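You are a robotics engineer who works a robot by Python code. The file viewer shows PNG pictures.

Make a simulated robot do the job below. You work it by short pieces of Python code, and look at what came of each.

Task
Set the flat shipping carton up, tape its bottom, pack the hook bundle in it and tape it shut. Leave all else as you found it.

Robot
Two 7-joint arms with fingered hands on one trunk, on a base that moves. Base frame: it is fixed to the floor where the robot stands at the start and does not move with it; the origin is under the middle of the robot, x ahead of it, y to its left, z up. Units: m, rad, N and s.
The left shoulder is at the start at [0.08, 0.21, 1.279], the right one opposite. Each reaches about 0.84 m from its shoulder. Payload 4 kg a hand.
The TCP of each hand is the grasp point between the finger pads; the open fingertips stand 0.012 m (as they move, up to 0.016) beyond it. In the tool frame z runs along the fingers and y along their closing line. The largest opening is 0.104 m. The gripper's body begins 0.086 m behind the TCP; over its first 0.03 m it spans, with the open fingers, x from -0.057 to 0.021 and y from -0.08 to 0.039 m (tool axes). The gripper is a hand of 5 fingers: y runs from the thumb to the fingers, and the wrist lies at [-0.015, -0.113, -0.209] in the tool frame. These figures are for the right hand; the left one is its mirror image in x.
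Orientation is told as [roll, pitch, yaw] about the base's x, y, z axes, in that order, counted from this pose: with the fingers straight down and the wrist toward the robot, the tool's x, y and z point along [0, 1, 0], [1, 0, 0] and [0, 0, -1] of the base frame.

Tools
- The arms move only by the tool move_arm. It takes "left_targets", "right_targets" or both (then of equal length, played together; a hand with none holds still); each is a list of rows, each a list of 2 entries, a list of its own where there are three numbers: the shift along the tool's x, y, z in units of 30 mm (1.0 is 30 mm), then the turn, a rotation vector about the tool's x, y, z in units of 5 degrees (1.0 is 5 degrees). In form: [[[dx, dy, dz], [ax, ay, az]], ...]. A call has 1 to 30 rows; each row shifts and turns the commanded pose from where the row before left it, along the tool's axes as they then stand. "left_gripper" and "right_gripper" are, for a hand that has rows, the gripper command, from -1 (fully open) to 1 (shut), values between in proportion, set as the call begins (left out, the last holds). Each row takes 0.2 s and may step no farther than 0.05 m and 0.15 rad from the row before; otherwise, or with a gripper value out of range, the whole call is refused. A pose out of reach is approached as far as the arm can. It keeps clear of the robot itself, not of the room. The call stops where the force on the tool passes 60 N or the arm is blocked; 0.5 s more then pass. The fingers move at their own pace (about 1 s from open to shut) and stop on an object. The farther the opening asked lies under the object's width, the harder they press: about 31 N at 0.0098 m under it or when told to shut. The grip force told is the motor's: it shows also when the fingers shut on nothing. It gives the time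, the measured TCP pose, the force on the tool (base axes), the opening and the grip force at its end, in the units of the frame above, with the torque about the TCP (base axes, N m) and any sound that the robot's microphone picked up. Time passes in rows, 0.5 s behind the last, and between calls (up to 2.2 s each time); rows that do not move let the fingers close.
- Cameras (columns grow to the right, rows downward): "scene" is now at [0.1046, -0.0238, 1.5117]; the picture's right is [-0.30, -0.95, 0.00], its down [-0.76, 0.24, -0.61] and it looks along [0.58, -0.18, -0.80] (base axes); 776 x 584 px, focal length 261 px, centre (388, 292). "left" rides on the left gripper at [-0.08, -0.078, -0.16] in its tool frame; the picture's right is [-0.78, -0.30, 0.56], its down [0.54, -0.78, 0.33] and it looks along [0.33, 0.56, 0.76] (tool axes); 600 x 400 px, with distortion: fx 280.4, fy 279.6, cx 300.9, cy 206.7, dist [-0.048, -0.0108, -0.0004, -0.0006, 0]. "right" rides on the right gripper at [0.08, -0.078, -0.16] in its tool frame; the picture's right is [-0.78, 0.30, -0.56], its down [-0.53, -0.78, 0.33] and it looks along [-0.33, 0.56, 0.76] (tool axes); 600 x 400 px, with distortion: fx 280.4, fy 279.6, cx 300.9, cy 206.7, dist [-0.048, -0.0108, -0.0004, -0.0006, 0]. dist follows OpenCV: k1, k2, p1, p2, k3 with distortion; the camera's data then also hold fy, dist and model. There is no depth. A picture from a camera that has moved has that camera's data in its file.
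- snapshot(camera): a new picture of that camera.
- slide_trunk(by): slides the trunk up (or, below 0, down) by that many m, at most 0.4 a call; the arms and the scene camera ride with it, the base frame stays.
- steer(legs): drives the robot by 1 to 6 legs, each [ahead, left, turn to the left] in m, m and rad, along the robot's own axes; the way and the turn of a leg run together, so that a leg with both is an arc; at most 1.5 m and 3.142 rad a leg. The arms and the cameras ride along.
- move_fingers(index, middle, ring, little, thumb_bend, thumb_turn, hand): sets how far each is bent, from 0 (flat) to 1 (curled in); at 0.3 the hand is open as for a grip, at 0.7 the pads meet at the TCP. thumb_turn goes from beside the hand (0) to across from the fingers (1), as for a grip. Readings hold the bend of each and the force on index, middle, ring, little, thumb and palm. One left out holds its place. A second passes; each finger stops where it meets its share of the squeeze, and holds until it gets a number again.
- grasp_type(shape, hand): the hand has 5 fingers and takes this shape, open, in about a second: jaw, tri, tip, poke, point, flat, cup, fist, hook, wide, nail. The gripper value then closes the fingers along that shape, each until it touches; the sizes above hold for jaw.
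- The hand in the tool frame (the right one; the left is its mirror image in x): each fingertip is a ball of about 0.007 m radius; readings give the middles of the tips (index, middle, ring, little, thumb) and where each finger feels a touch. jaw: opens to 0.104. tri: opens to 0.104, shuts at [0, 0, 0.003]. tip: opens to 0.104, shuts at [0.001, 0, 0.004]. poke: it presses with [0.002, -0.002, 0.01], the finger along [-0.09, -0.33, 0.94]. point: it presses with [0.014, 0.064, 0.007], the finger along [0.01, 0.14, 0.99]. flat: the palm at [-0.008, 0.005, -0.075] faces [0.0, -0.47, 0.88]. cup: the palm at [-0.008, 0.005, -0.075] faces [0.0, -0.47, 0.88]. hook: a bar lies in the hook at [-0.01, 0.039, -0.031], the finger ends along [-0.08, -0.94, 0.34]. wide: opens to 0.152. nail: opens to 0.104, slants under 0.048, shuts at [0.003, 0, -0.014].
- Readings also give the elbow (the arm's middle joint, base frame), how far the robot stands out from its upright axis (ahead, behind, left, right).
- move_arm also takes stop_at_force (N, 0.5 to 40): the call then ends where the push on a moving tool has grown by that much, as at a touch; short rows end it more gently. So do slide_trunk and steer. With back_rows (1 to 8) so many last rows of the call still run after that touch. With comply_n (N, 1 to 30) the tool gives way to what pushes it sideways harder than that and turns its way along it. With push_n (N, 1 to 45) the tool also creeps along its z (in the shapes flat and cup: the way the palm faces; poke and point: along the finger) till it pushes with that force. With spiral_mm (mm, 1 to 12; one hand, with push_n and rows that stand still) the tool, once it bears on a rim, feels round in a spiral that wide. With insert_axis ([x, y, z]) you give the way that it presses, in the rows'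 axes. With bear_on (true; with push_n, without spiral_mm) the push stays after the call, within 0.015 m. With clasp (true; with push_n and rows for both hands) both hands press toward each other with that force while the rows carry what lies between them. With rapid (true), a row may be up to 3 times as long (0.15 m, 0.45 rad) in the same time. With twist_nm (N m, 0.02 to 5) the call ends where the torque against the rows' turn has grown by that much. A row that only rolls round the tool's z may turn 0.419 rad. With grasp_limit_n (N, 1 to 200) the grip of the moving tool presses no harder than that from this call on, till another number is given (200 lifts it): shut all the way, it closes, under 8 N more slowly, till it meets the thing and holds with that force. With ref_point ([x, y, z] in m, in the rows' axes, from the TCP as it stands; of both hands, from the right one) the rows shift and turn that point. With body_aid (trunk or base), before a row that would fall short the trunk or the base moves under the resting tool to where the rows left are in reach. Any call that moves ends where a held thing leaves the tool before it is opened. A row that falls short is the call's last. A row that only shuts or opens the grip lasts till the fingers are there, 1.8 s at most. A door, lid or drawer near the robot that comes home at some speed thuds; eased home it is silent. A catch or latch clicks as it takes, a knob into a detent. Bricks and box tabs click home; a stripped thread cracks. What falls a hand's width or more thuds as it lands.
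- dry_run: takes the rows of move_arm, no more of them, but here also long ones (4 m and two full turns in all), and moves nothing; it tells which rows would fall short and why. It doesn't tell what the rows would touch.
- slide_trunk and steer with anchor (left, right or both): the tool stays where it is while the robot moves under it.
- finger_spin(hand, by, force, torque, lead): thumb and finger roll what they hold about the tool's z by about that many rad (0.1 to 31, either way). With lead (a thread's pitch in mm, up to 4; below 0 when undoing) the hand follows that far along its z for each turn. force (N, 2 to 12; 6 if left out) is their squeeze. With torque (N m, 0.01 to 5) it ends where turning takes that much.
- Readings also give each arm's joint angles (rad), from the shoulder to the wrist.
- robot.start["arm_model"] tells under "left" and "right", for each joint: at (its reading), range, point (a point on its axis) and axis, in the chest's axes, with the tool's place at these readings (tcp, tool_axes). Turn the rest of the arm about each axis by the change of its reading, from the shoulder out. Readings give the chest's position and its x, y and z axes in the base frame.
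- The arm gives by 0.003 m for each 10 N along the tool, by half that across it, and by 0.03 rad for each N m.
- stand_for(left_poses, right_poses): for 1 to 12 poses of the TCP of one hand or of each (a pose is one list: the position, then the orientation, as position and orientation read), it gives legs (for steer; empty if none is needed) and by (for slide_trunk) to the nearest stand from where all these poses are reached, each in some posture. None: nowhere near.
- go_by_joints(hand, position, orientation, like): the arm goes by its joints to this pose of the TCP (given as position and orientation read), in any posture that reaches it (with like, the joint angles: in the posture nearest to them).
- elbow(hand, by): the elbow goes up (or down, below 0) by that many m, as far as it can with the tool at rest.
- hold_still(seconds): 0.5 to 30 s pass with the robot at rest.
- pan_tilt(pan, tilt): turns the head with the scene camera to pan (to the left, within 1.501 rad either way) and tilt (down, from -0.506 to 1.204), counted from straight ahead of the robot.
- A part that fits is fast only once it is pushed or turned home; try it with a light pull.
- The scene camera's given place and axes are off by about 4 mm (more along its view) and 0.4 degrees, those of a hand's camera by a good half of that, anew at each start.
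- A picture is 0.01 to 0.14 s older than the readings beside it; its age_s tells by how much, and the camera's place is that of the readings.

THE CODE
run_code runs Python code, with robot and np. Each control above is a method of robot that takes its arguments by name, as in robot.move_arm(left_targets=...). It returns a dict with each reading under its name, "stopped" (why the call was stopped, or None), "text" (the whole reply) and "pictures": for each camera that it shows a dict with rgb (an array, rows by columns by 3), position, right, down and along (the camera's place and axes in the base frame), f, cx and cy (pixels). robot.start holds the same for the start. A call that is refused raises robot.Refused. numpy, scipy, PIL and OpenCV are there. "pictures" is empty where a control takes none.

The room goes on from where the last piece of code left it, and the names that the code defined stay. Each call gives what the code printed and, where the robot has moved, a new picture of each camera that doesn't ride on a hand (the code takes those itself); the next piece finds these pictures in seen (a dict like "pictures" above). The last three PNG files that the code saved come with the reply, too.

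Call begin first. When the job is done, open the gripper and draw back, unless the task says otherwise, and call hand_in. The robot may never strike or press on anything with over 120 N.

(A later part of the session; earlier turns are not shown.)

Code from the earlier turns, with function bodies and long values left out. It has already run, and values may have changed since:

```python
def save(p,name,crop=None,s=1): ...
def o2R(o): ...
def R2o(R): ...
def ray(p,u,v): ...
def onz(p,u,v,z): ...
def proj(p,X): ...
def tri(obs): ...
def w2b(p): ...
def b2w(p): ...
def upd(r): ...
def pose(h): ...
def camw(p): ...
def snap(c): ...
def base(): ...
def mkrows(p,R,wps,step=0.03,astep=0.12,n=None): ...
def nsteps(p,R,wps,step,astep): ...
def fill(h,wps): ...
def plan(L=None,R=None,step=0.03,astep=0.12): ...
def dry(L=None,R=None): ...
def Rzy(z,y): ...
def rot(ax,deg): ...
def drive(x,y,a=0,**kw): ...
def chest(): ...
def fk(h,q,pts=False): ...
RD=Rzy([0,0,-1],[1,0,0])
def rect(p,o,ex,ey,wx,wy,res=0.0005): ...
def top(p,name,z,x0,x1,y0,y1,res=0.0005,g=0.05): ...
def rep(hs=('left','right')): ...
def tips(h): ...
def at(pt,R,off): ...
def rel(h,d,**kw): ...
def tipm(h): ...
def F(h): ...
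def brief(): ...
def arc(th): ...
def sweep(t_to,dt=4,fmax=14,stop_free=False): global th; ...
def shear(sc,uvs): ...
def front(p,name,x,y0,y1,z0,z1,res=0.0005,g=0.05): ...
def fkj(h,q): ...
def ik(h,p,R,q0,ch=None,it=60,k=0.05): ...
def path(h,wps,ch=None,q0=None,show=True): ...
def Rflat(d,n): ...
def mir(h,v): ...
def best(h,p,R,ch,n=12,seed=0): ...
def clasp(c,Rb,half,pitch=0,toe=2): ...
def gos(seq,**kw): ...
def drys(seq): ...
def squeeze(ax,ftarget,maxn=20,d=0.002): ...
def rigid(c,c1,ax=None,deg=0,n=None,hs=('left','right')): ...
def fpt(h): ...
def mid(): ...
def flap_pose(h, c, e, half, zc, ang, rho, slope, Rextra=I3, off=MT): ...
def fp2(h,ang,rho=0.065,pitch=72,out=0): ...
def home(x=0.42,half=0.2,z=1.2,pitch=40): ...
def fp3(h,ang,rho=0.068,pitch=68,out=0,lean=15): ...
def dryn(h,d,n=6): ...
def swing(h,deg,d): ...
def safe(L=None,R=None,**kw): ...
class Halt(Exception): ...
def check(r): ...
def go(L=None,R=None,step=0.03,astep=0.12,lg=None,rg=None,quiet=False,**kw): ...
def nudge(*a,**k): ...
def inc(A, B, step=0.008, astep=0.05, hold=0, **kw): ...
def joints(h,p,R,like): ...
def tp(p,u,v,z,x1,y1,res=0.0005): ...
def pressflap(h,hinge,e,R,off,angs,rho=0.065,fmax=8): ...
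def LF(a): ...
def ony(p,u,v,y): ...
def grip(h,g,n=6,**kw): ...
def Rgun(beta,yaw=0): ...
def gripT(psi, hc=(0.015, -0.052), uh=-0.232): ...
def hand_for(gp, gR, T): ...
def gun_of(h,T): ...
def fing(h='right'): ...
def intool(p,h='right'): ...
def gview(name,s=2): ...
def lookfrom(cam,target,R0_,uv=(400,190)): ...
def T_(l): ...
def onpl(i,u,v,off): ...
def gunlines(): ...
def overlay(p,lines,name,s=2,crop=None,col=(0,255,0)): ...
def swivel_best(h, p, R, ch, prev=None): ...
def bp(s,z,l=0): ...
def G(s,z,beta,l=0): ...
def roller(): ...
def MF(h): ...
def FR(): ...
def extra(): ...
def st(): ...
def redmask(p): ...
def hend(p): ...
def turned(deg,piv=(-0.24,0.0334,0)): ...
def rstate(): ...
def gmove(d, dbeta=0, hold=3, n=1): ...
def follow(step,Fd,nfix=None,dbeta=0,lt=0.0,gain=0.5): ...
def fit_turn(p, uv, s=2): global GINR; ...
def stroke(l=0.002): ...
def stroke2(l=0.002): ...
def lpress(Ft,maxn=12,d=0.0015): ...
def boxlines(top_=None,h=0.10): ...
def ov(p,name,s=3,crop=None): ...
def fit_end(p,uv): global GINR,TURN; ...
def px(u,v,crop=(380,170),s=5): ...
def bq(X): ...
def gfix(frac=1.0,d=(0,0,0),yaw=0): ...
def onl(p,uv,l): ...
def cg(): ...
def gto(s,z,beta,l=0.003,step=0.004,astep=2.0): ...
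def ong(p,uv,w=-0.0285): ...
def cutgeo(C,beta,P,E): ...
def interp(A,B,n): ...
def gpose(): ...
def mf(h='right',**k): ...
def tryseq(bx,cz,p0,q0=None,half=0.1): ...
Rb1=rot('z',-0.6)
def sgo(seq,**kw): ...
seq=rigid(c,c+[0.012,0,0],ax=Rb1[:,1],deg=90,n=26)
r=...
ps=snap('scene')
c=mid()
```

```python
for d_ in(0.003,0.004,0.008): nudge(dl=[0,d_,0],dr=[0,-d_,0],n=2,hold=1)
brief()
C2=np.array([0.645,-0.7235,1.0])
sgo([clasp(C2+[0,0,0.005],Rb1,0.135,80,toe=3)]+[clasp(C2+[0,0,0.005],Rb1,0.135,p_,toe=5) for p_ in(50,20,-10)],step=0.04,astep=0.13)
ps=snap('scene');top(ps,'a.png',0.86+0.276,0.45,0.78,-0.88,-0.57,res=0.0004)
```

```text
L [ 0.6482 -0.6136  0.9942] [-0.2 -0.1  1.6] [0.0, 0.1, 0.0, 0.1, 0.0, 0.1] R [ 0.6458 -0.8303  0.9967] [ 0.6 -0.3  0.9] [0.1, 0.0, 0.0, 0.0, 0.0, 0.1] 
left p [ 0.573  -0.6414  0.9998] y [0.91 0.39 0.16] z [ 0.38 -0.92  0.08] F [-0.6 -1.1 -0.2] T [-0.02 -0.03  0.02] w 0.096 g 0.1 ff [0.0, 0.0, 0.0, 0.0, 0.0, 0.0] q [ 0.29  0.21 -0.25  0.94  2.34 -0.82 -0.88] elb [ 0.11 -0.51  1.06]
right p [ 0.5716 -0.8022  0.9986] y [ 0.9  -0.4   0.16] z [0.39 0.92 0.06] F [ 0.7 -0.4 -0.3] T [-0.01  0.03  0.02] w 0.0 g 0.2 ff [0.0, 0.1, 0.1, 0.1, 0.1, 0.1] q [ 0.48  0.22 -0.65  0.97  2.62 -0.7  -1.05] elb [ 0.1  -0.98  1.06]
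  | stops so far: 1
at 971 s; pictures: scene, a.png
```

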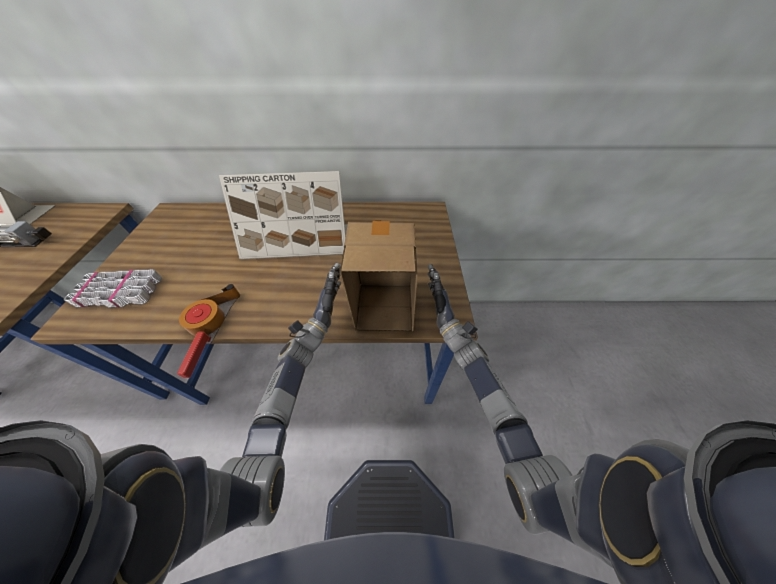

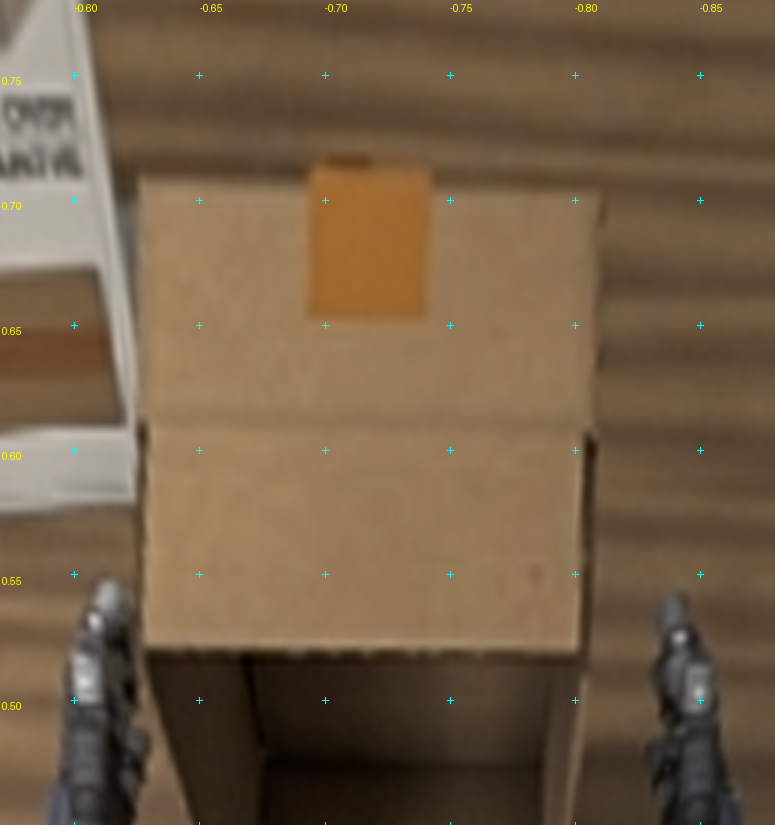

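```python
Rb2=rot('z',-0.9)@rot('x',-1.8);C2=np.array([0.647,-0.7225,1.0])
sgo(clasp(C2,Rb2,0.105,-10,toe=5),step=0.006,quiet=True);brief()
squeeze(Rb1[:,1],5.0,d=0.0013)
c=mid();gos(rigid(c,c+[0,0,0.015],n=3),step=0.006,quiet=True);brief()
squeeze(Rb1[:,1],5.0,d=0.0007,maxn=3)
c=mid();gos(rigid(c,c+[0,0,0.05]),step=0.012,quiet=True);brief()
c=mid();seq=rigid(c,c+[0.0,0,-0.02],ax=Rb1[:,1],deg=90,n=26)
r=robot.dry_run(**{h+'_targets':v for h,v in plan([s['left'] for s in seq],[s['right'] for s in seq],0.05,0.14).items()});print(r['text'][:200]);rep()
```

```text
L [ 0.6577 -0.6122  0.9934] [-0.6  0.   0.6] [0.1, 0.0, 0.1, 0.0, 0.1, 0.0] R [ 0.6523 -0.8349  1.0008] [0.1 0.  0.3] [0.0, 0.1, 0.0, 0.0, 0.0, 0.0] 
L [ 0.6566 -0.6263  0.9945] [ 0.4  5.5 -0.4] [0.7, 4.4, 0.3, 0.0, 0.0, 0.0] R [ 0.6533 -0.8237  1.0005] [-1.2 -5.3  0. ] [2.7, 2.2, 0.2, 0.0, 0.0, 0.1] 
L [ 0.6573 -0.6248  1.0096] [-0.3  5.7  0.2] [3.9, 1.1, 0.4, 0.0, 0.0, 0.1] R [ 0.6554 -0.8239  1.014 ] [ 0.3 -5.7  0. ] [2.0, 3.3, 0.0, 0.1, 0.0, 0.1] 
L [ 0.6573 -0.6248  1.0096] [-0.3  5.7  0.2] [3.9, 1.1, 0.4, 0.0, 0.0, 0.1] R [ 0.6554 -0.8239  1.014 ] [ 0.3 -5.7  0. ] [2.0, 3.3, 0.0, 0.1, 0.0, 0.1] 
L [ 0.6573 -0.6206  1.0595] [-0.4  4.6 -0.6] [0.0, 2.6, 1.0, 0.1, 0.8, 0.1] R [ 0.6546 -0.823   1.0657] [ 0.4 -5.2 -0.8] [0.7, 3.8, 0.0, 0.0, 0.0, 0.0] 
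every row is in reach
left fingertips at the last pose, as now bent (base frame): [[0.485, -0.77, 1.042], [0.462, -0.771, 1.028], [0.44, -0.765, 1.033], [0.414, -0.757, 1.054], [0.502, -0.778, 1.092]]
left p [ 0.5725 -0.6852  1.0572] y [0.91 0.4  0.14] z [ 0.39 -0.92  0.09] F [-0.4  4.6 -0.6] T [-0.1   0.09  0.33] w 0.0 g 0.0 ff [0.0, 2.6, 1.0, 0.1, 0.8, 0.1] q [ 0.19  0.15 -0.28  1.2   2.3  -0.6  -0.77] elb [ 0.09 -0.52  1.05]
right p [ 0.5727 -0.76    1.0606] y [ 0.89 -0.42  0.17] z [0.42 0.91 0.04] F [ 0.4 -5.2 -0.8] T [ 0.07  0.09 -0.39] w 0.0959 g 0.1 ff [0.7, 3.8, 0.0, 0.0, 0.0, 0.0] q [ 0.22  0.15 -0.44  1.24  2.44 -0.45 -0.93] elb [ 0.09 -0.96  1.06]
  | left_touch: [-, [0.0117, 0.1054, -0.0164], [0.0334, 0.0973, -0.0191], -, [-0.0411, 0.0541, -0.0406]]
  | right_touch: [[0.0126, 0.0932, -0.0194], [-0.0108, 0.1042, -0.014], -, -, -]
  | stops so far: 1
at 988 s; pictures: scene
```

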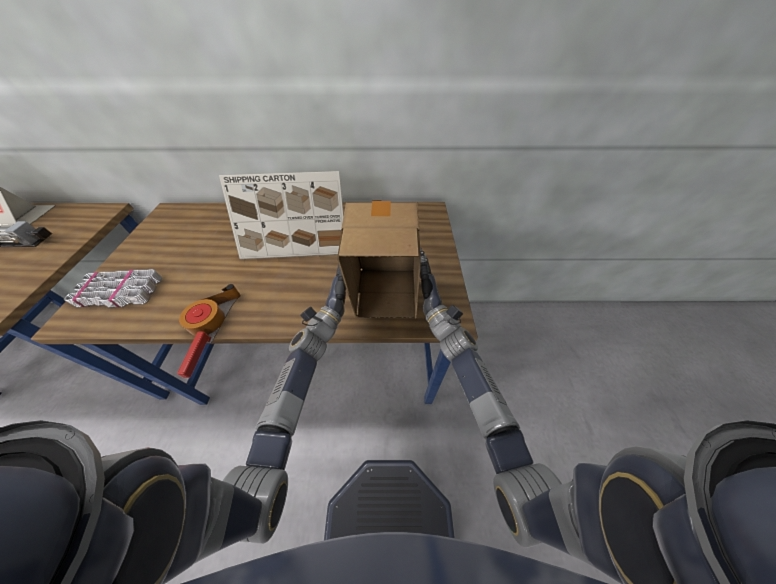

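```python
squeeze(Rb1[:,1],5.5,d=0.0007,maxn=2)
for k in range(3):
    c=mid();gos(rigid(c,c+[0,0,-0.007],ax=Rb1[:,1],deg=30,n=10),step=0.05,astep=0.14,quiet=True);brief()
    squeeze(Rb1[:,1],4.5,d=0.0007,maxn=3)
print(mid())
ps=snap('scene');save(ps,'a.png',crop=(290,160,480,350),s=5);save(snap('left'),'b.png',s=2);save(snap('right'),'c.png',s=2)
```

```text
L [ 0.6564 -0.625   1.0588] [-0.   6.3 -1.3] [2.4, 3.4, 0.2, 0.1, 0.1, 0.0] R [ 0.6535 -0.824   1.066 ] [-0.1 -7.1  0.1] [1.9, 3.9, 0.1, 0.0, 0.1, 0.0] 
L [ 0.6534 -0.6244  1.0476] [ 0.4  6.3 -0.1] [3.5, 2.9, 0.3, 0.1, 0.3, 0.0] R [ 0.6538 -0.8234  1.0537] [ 0.3 -6.6 -0.8] [1.6, 5.3, 0.0, 0.0, 0.0, 0.1] 
L [ 0.6534 -0.6244  1.0476] [ 0.4  6.3 -0.1] [3.5, 2.9, 0.3, 0.1, 0.3, 0.0] R [ 0.6538 -0.8234  1.0537] [ 0.3 -6.6 -0.8] [1.6, 5.3, 0.0, 0.0, 0.0, 0.1] 
L [ 0.6474 -0.6248  1.0391] [ 0.3  7.  -0.4] [3.8, 1.2, 0.7, 0.0, 0.9, 0.0] R [ 0.6519 -0.823   1.0421] [ 0.1 -5.9 -0.9] [1.6, 4.5, 0.4, 0.1, 0.0, 0.0] 
L [ 0.6474 -0.6248  1.0391] [ 0.3  7.  -0.4] [3.8, 1.2, 0.7, 0.0, 0.9, 0.0] R [ 0.6519 -0.823   1.0421] [ 0.1 -5.9 -0.9] [1.6, 4.5, 0.4, 0.1, 0.0, 0.0] 
L [ 0.642  -0.6247  1.0333] [-0.3  6.9  0.3] [4.2, 1.5, 1.2, 0.1, 0.2, 0.0] R [ 0.6482 -0.8234  1.0339] [-0.2 -7.3 -1.2] [1.8, 4.9, 0.3, 0.0, 0.1, 0.0] 
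L [ 0.642  -0.6247  1.0333] [-0.3  6.9  0.3] [4.2, 1.5, 1.2, 0.1, 0.2, 0.0] R [ 0.6482 -0.8234  1.0339] [-0.2 -7.3 -1.2] [1.8, 4.9, 0.3, 0.0, 0.1, 0.0] 
[ 0.6464 -0.7234  1.0439]
at 998 s; pictures: scene, a.png, b.png, c.png
```

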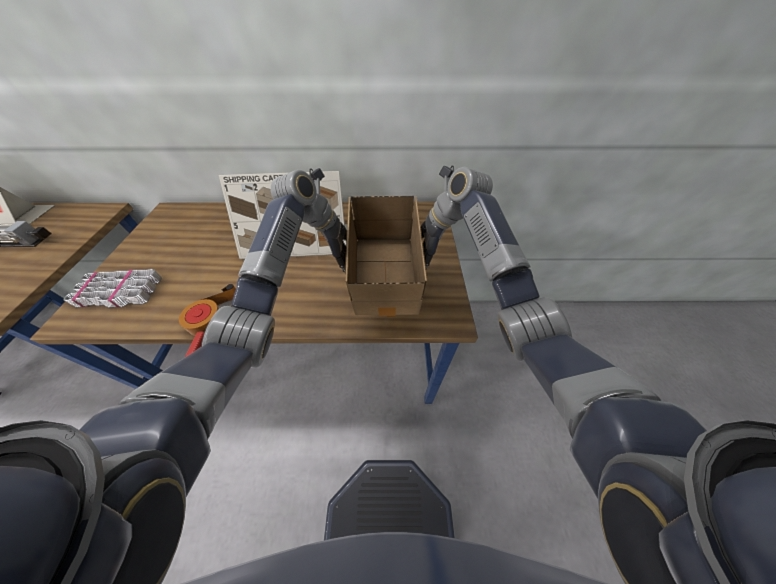

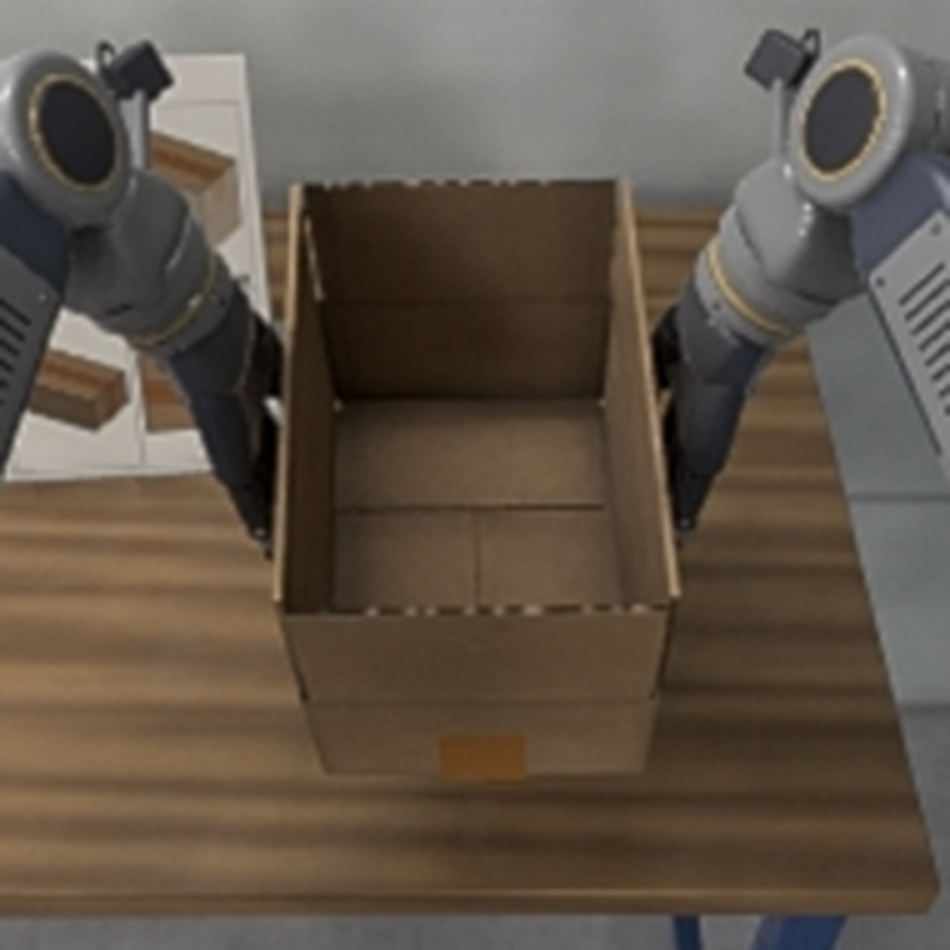

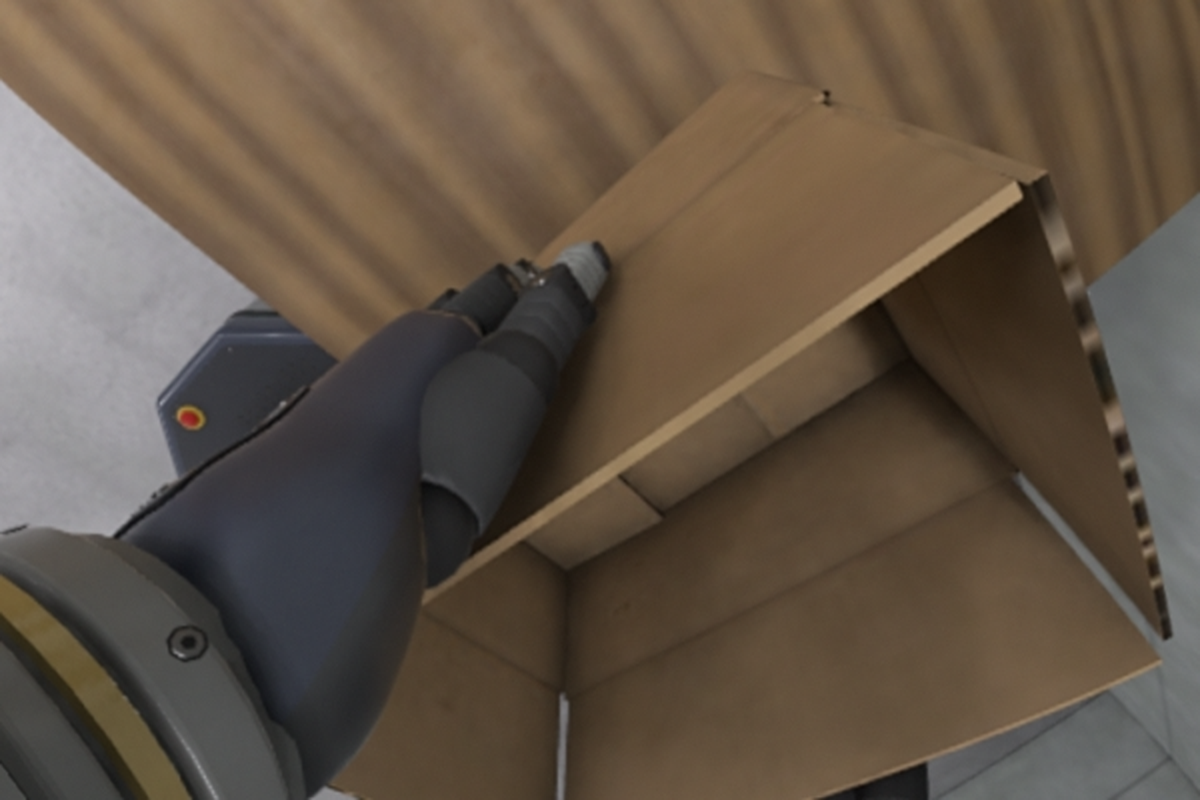

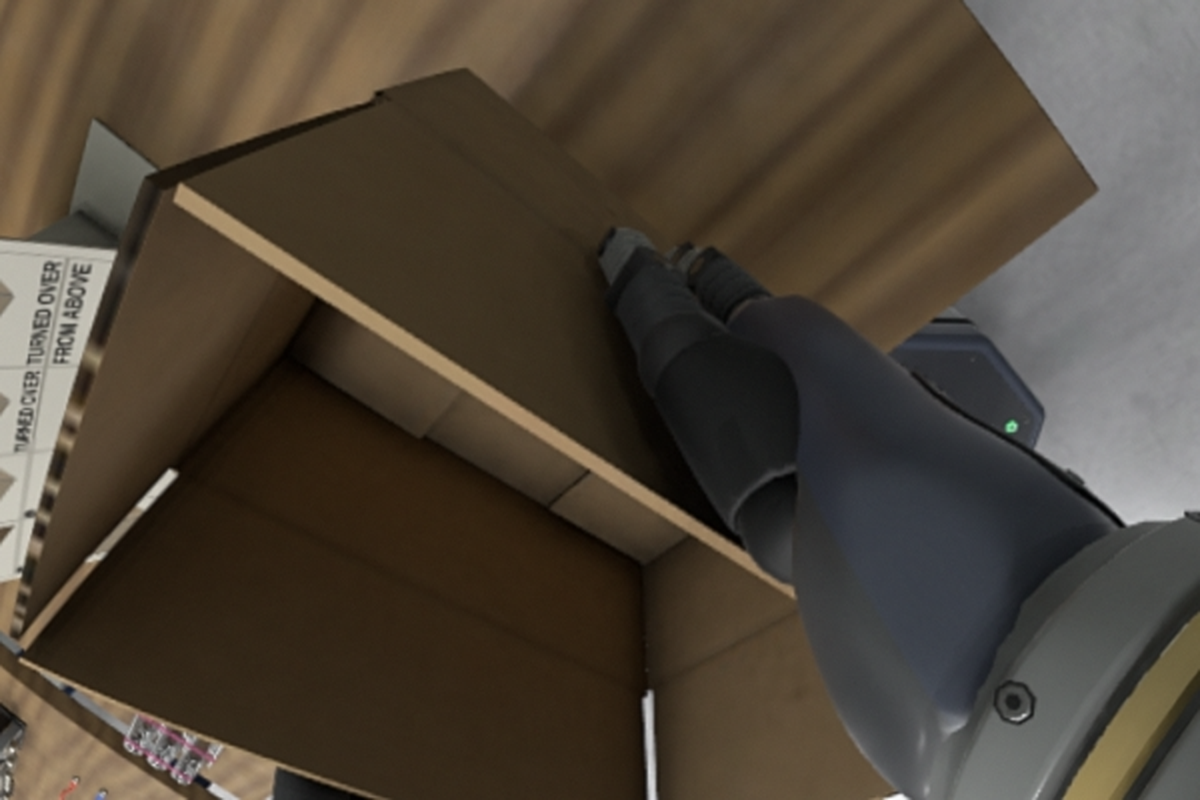

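```python
c=mid();seq=rigid(c,[0.64,-0.725,0.935])
r=robot.dry_run(**{h+'_targets':v for h,v in plan([s['left'] for s in seq],[s['right'] for s in seq],0.05,0.14).items()});print(r['text'][:100])
assert 'every row is in reach' in r['text']
gos(seq,step=0.013,quiet=True);brief()
for i in range(12):
    nudge(dl=[0,0,-0.002],dr=[0,0,-0.002],hold=3);fz=MF('left')[2]+MF('right')[2];print(mid().round(4),round(fz,1))
    if fz>0.5: break
save(snap('scene'),'a.png',crop=(290,200,480,390),s=5)
import linecache
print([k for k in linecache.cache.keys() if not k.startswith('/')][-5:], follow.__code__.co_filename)
```

```text
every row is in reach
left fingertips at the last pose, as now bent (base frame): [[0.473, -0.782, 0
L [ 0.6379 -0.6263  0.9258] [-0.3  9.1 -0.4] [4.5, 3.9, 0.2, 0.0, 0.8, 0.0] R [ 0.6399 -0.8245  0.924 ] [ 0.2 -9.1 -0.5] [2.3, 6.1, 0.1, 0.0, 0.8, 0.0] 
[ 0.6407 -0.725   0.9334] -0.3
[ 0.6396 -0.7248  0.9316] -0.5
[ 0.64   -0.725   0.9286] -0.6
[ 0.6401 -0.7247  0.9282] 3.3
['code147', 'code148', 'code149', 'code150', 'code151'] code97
at 1005 s; pictures: scene, a.png
```

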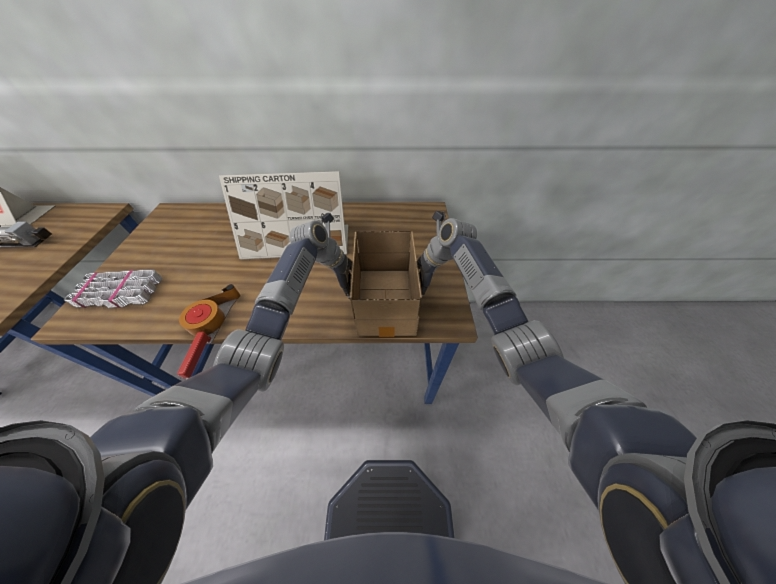

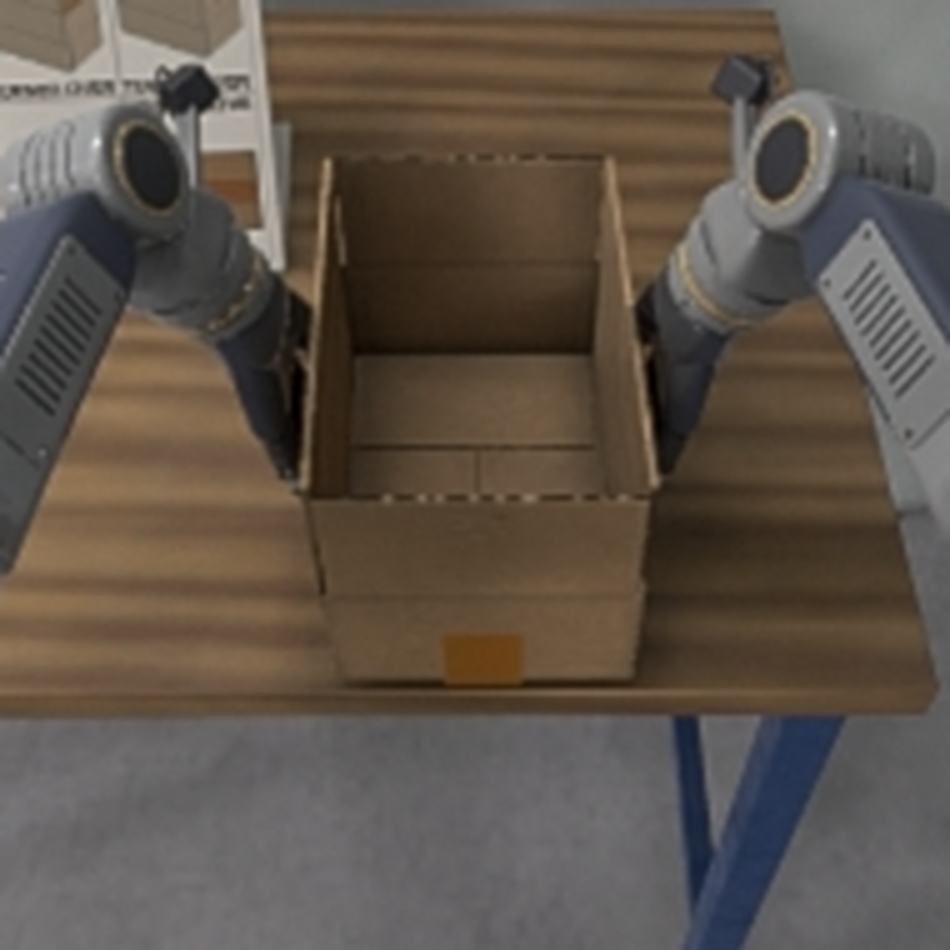

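```python
for d_ in(0.003,0.004,0.008): nudge(dl=[0,d_,0],dr=[0,-d_,0],n=2,hold=1)
brief()
sgo([clasp([0.64,-0.725,0.94],Rb1,0.135,80,toe=5),clasp([0.62,-0.725,1.05],Rb1,0.16,60,toe=5),clasp([0.62,-0.725,1.17],Rb1,0.18,30,toe=5)],step=0.03,astep=0.13)
ps=snap('scene');top(ps,'a.png',0.86+0.195,0.45,0.82,-0.88,-0.57,res=0.0004)
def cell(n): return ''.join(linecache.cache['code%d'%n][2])
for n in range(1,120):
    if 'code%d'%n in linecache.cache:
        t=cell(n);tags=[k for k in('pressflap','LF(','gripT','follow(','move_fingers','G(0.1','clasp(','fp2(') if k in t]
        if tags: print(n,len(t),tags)
```

```text
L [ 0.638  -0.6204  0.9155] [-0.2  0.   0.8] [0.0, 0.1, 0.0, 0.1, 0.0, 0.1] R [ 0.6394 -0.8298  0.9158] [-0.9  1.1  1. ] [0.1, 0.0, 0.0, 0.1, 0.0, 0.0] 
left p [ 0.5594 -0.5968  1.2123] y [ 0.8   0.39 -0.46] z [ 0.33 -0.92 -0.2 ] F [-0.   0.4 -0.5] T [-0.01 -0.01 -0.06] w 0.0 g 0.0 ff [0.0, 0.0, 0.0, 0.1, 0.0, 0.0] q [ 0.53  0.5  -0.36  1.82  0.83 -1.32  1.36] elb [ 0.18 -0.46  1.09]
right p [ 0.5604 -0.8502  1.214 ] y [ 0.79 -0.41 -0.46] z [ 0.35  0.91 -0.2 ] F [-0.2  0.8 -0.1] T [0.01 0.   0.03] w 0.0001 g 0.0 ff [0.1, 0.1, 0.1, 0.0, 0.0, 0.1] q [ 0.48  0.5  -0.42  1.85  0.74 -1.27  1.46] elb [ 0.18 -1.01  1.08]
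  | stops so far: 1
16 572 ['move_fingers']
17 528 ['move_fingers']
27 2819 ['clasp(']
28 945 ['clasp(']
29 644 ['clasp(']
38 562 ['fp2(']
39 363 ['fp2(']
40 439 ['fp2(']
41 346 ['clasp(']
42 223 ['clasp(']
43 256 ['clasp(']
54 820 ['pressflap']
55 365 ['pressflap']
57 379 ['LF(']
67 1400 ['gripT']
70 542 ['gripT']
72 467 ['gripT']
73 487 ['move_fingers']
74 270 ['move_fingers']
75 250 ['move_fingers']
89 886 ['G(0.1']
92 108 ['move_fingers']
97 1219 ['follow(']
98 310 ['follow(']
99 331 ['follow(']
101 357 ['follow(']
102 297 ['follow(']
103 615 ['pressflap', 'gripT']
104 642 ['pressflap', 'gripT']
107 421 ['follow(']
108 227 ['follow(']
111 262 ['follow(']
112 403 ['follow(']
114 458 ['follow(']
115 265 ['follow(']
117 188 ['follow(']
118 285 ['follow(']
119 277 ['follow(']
at 1012 s; pictures: scene, a.png
```

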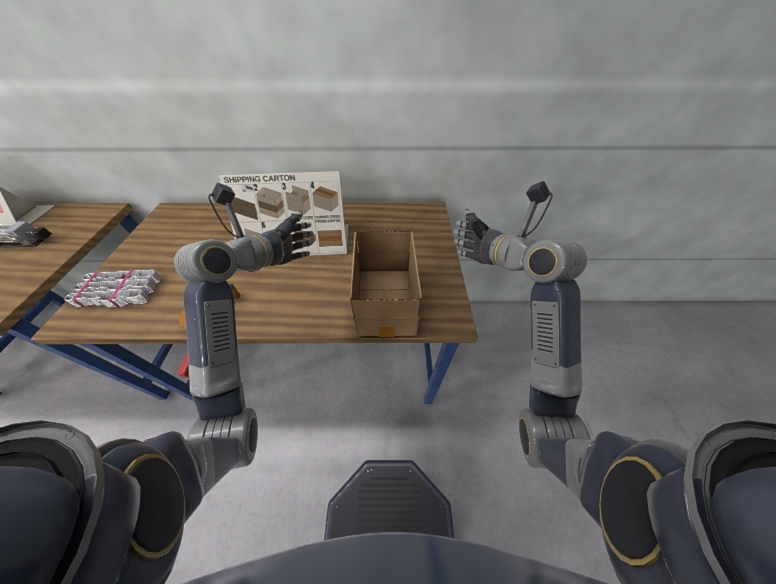

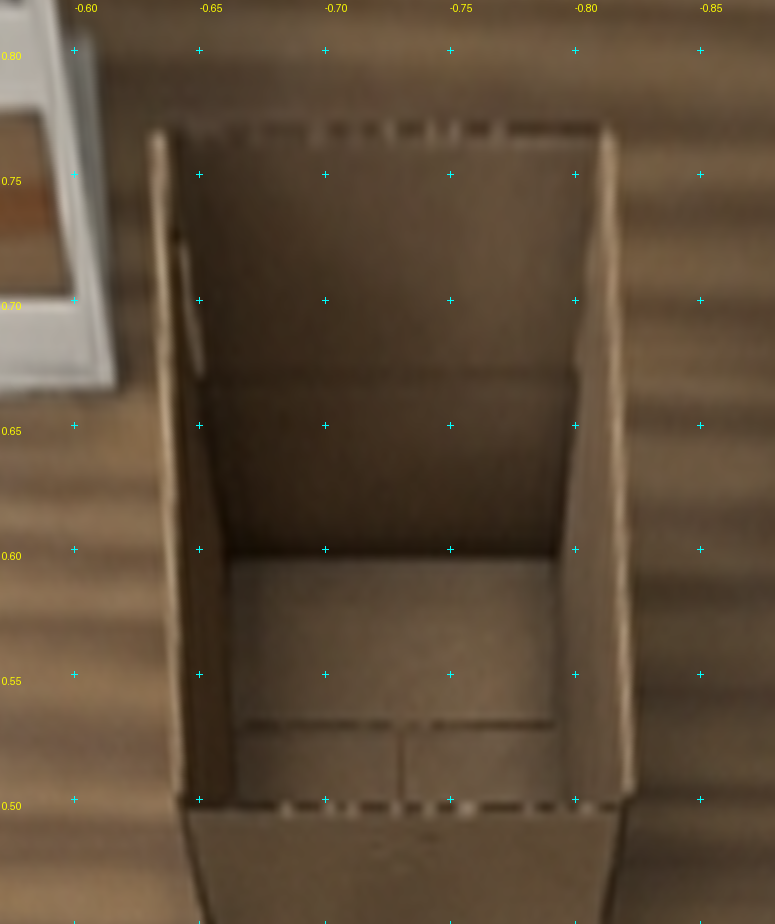

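```python
drive(0.0,0.1,0);drive(0.12,0.1,0)
ps=snap('scene');PB1=ps;save(ps,'a.png',crop=(280,210,460,350),s=6)
PB1l=snap('left');PB1r=snap('right');save(PB1l,'b.png',s=2);save(PB1r,'c.png',s=2)
```

```text
base [ 0.006   0.0996 -0.002 ] None
base [ 0.1219  0.0945 -0.004 ] None
at 1018 s; pictures: scene, a.png, b.png, c.png
```

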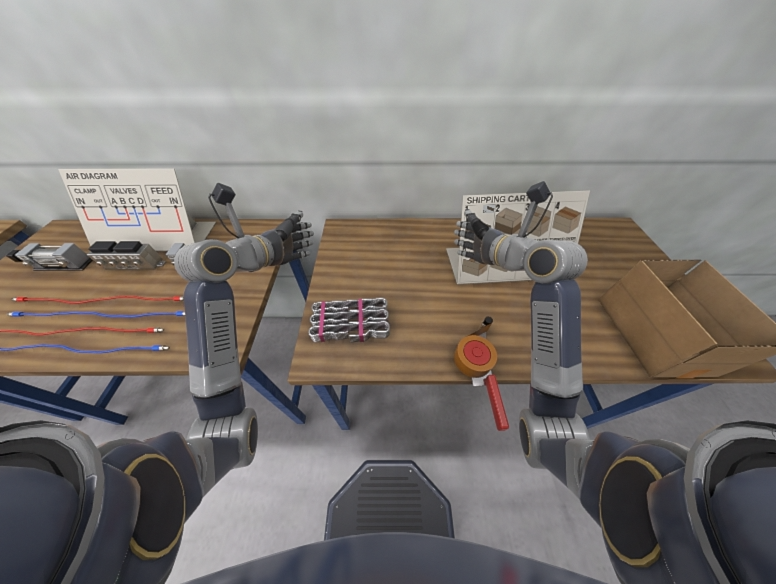

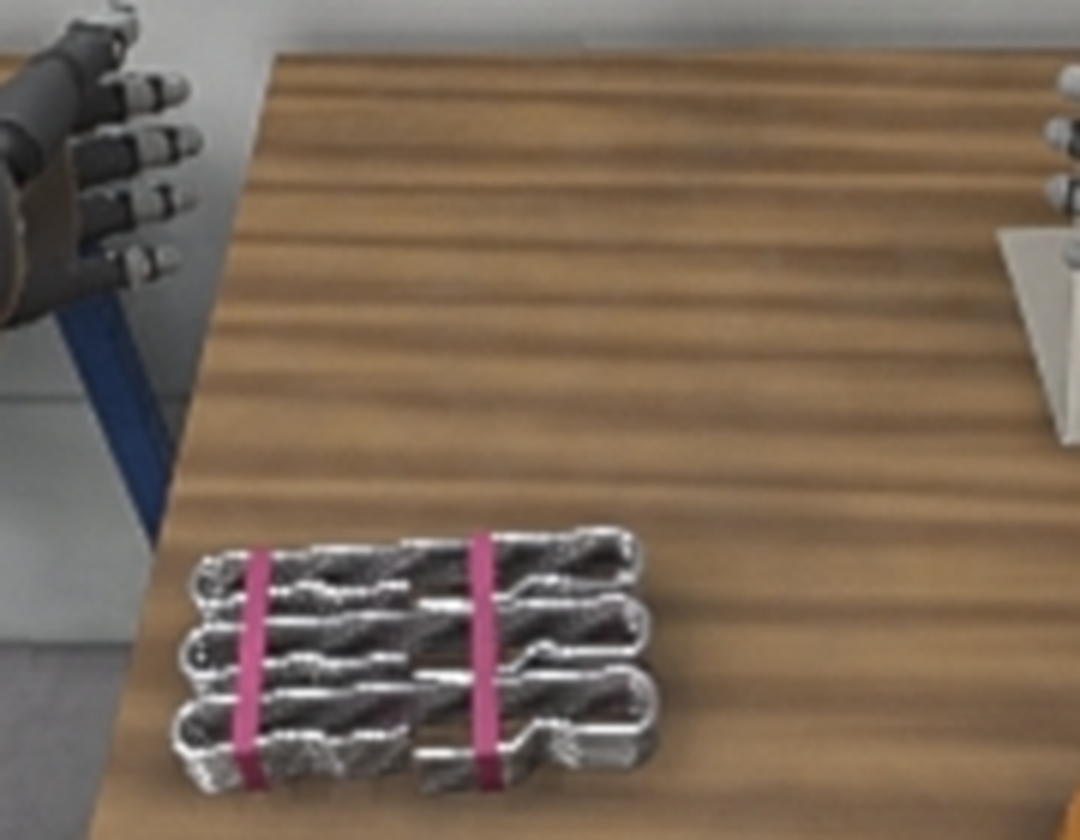

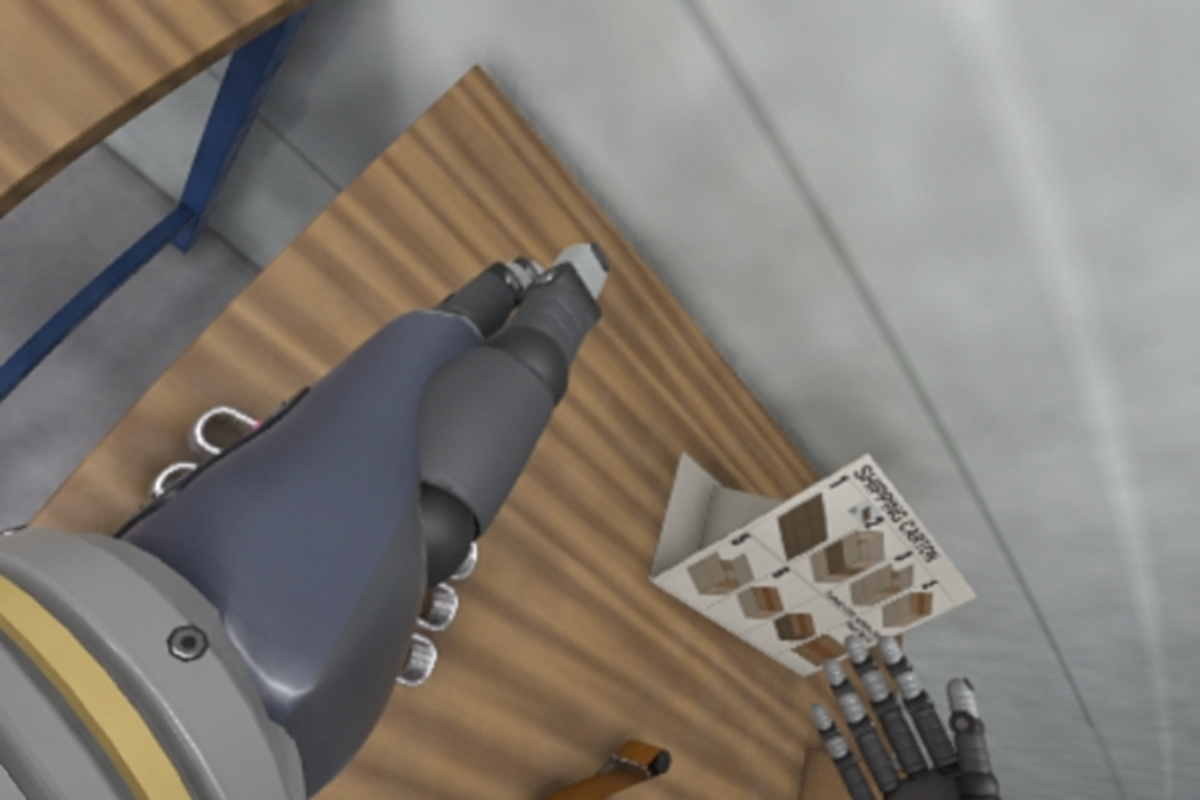

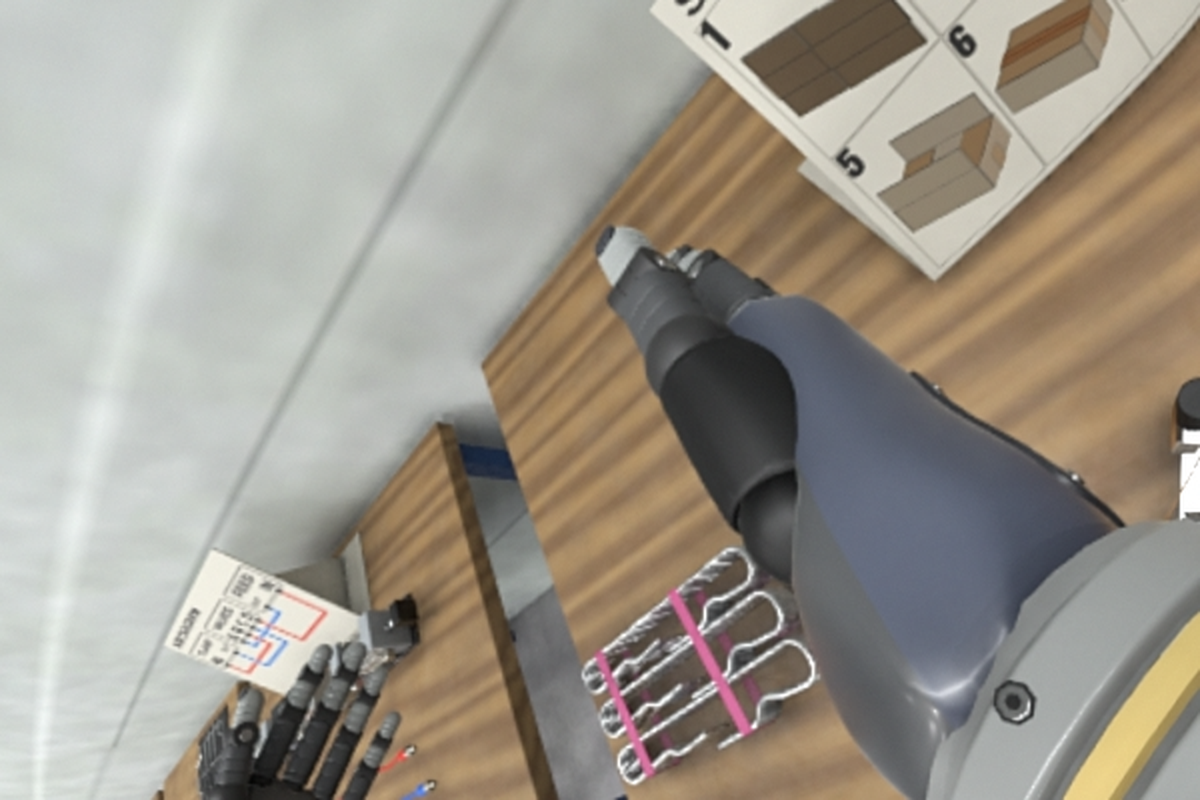

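```python
upd(robot.grasp_type(shape='wide',hand='left'))
cb=np.array([0.69,0.2,0.88])
R0_=rot('z',-60)@RD
P1=lookfrom(cb+[-0.03,-0.02,0.30],cb,R0_,uv=(440,170));print(P1[0],P1[1].round(2))
safe(L=interp(pose('left'),P1,3))
PB2=snap('left');save(PB2,'a.png',s=3);top(PB2,'b.png',0.895,0.58,0.80,0.05,0.35,res=0.0003)
top(PB1,'c.png',0.895,0.58,0.80,0.05,0.35,res=0.0003)
```

```text
[0.76   0.2435 1.0249] [[ 0.84  0.53 -0.06]
 [ 0.49 -0.71  0.5 ]
 [ 0.23 -0.45 -0.86]]
left p [0.7609 0.2443 1.0248] y [ 0.53 -0.71 -0.46] z [-0.06  0.51 -0.86] F [ 0.4 -0.8  0. ] T [ 0.04 -0.01  0.04] w 0.1521 g 0.1 ff [0.0, 0.0, 0.1, 0.0, 0.0, 0.0] q [ 0.19  1.15 -0.98  0.82  0.76 -1.4  -0.6 ] elb [0.46 0.37 1.22]
  | stops so far: 1
at 1024 s; pictures: scene, a.png, b.png, c.png
```

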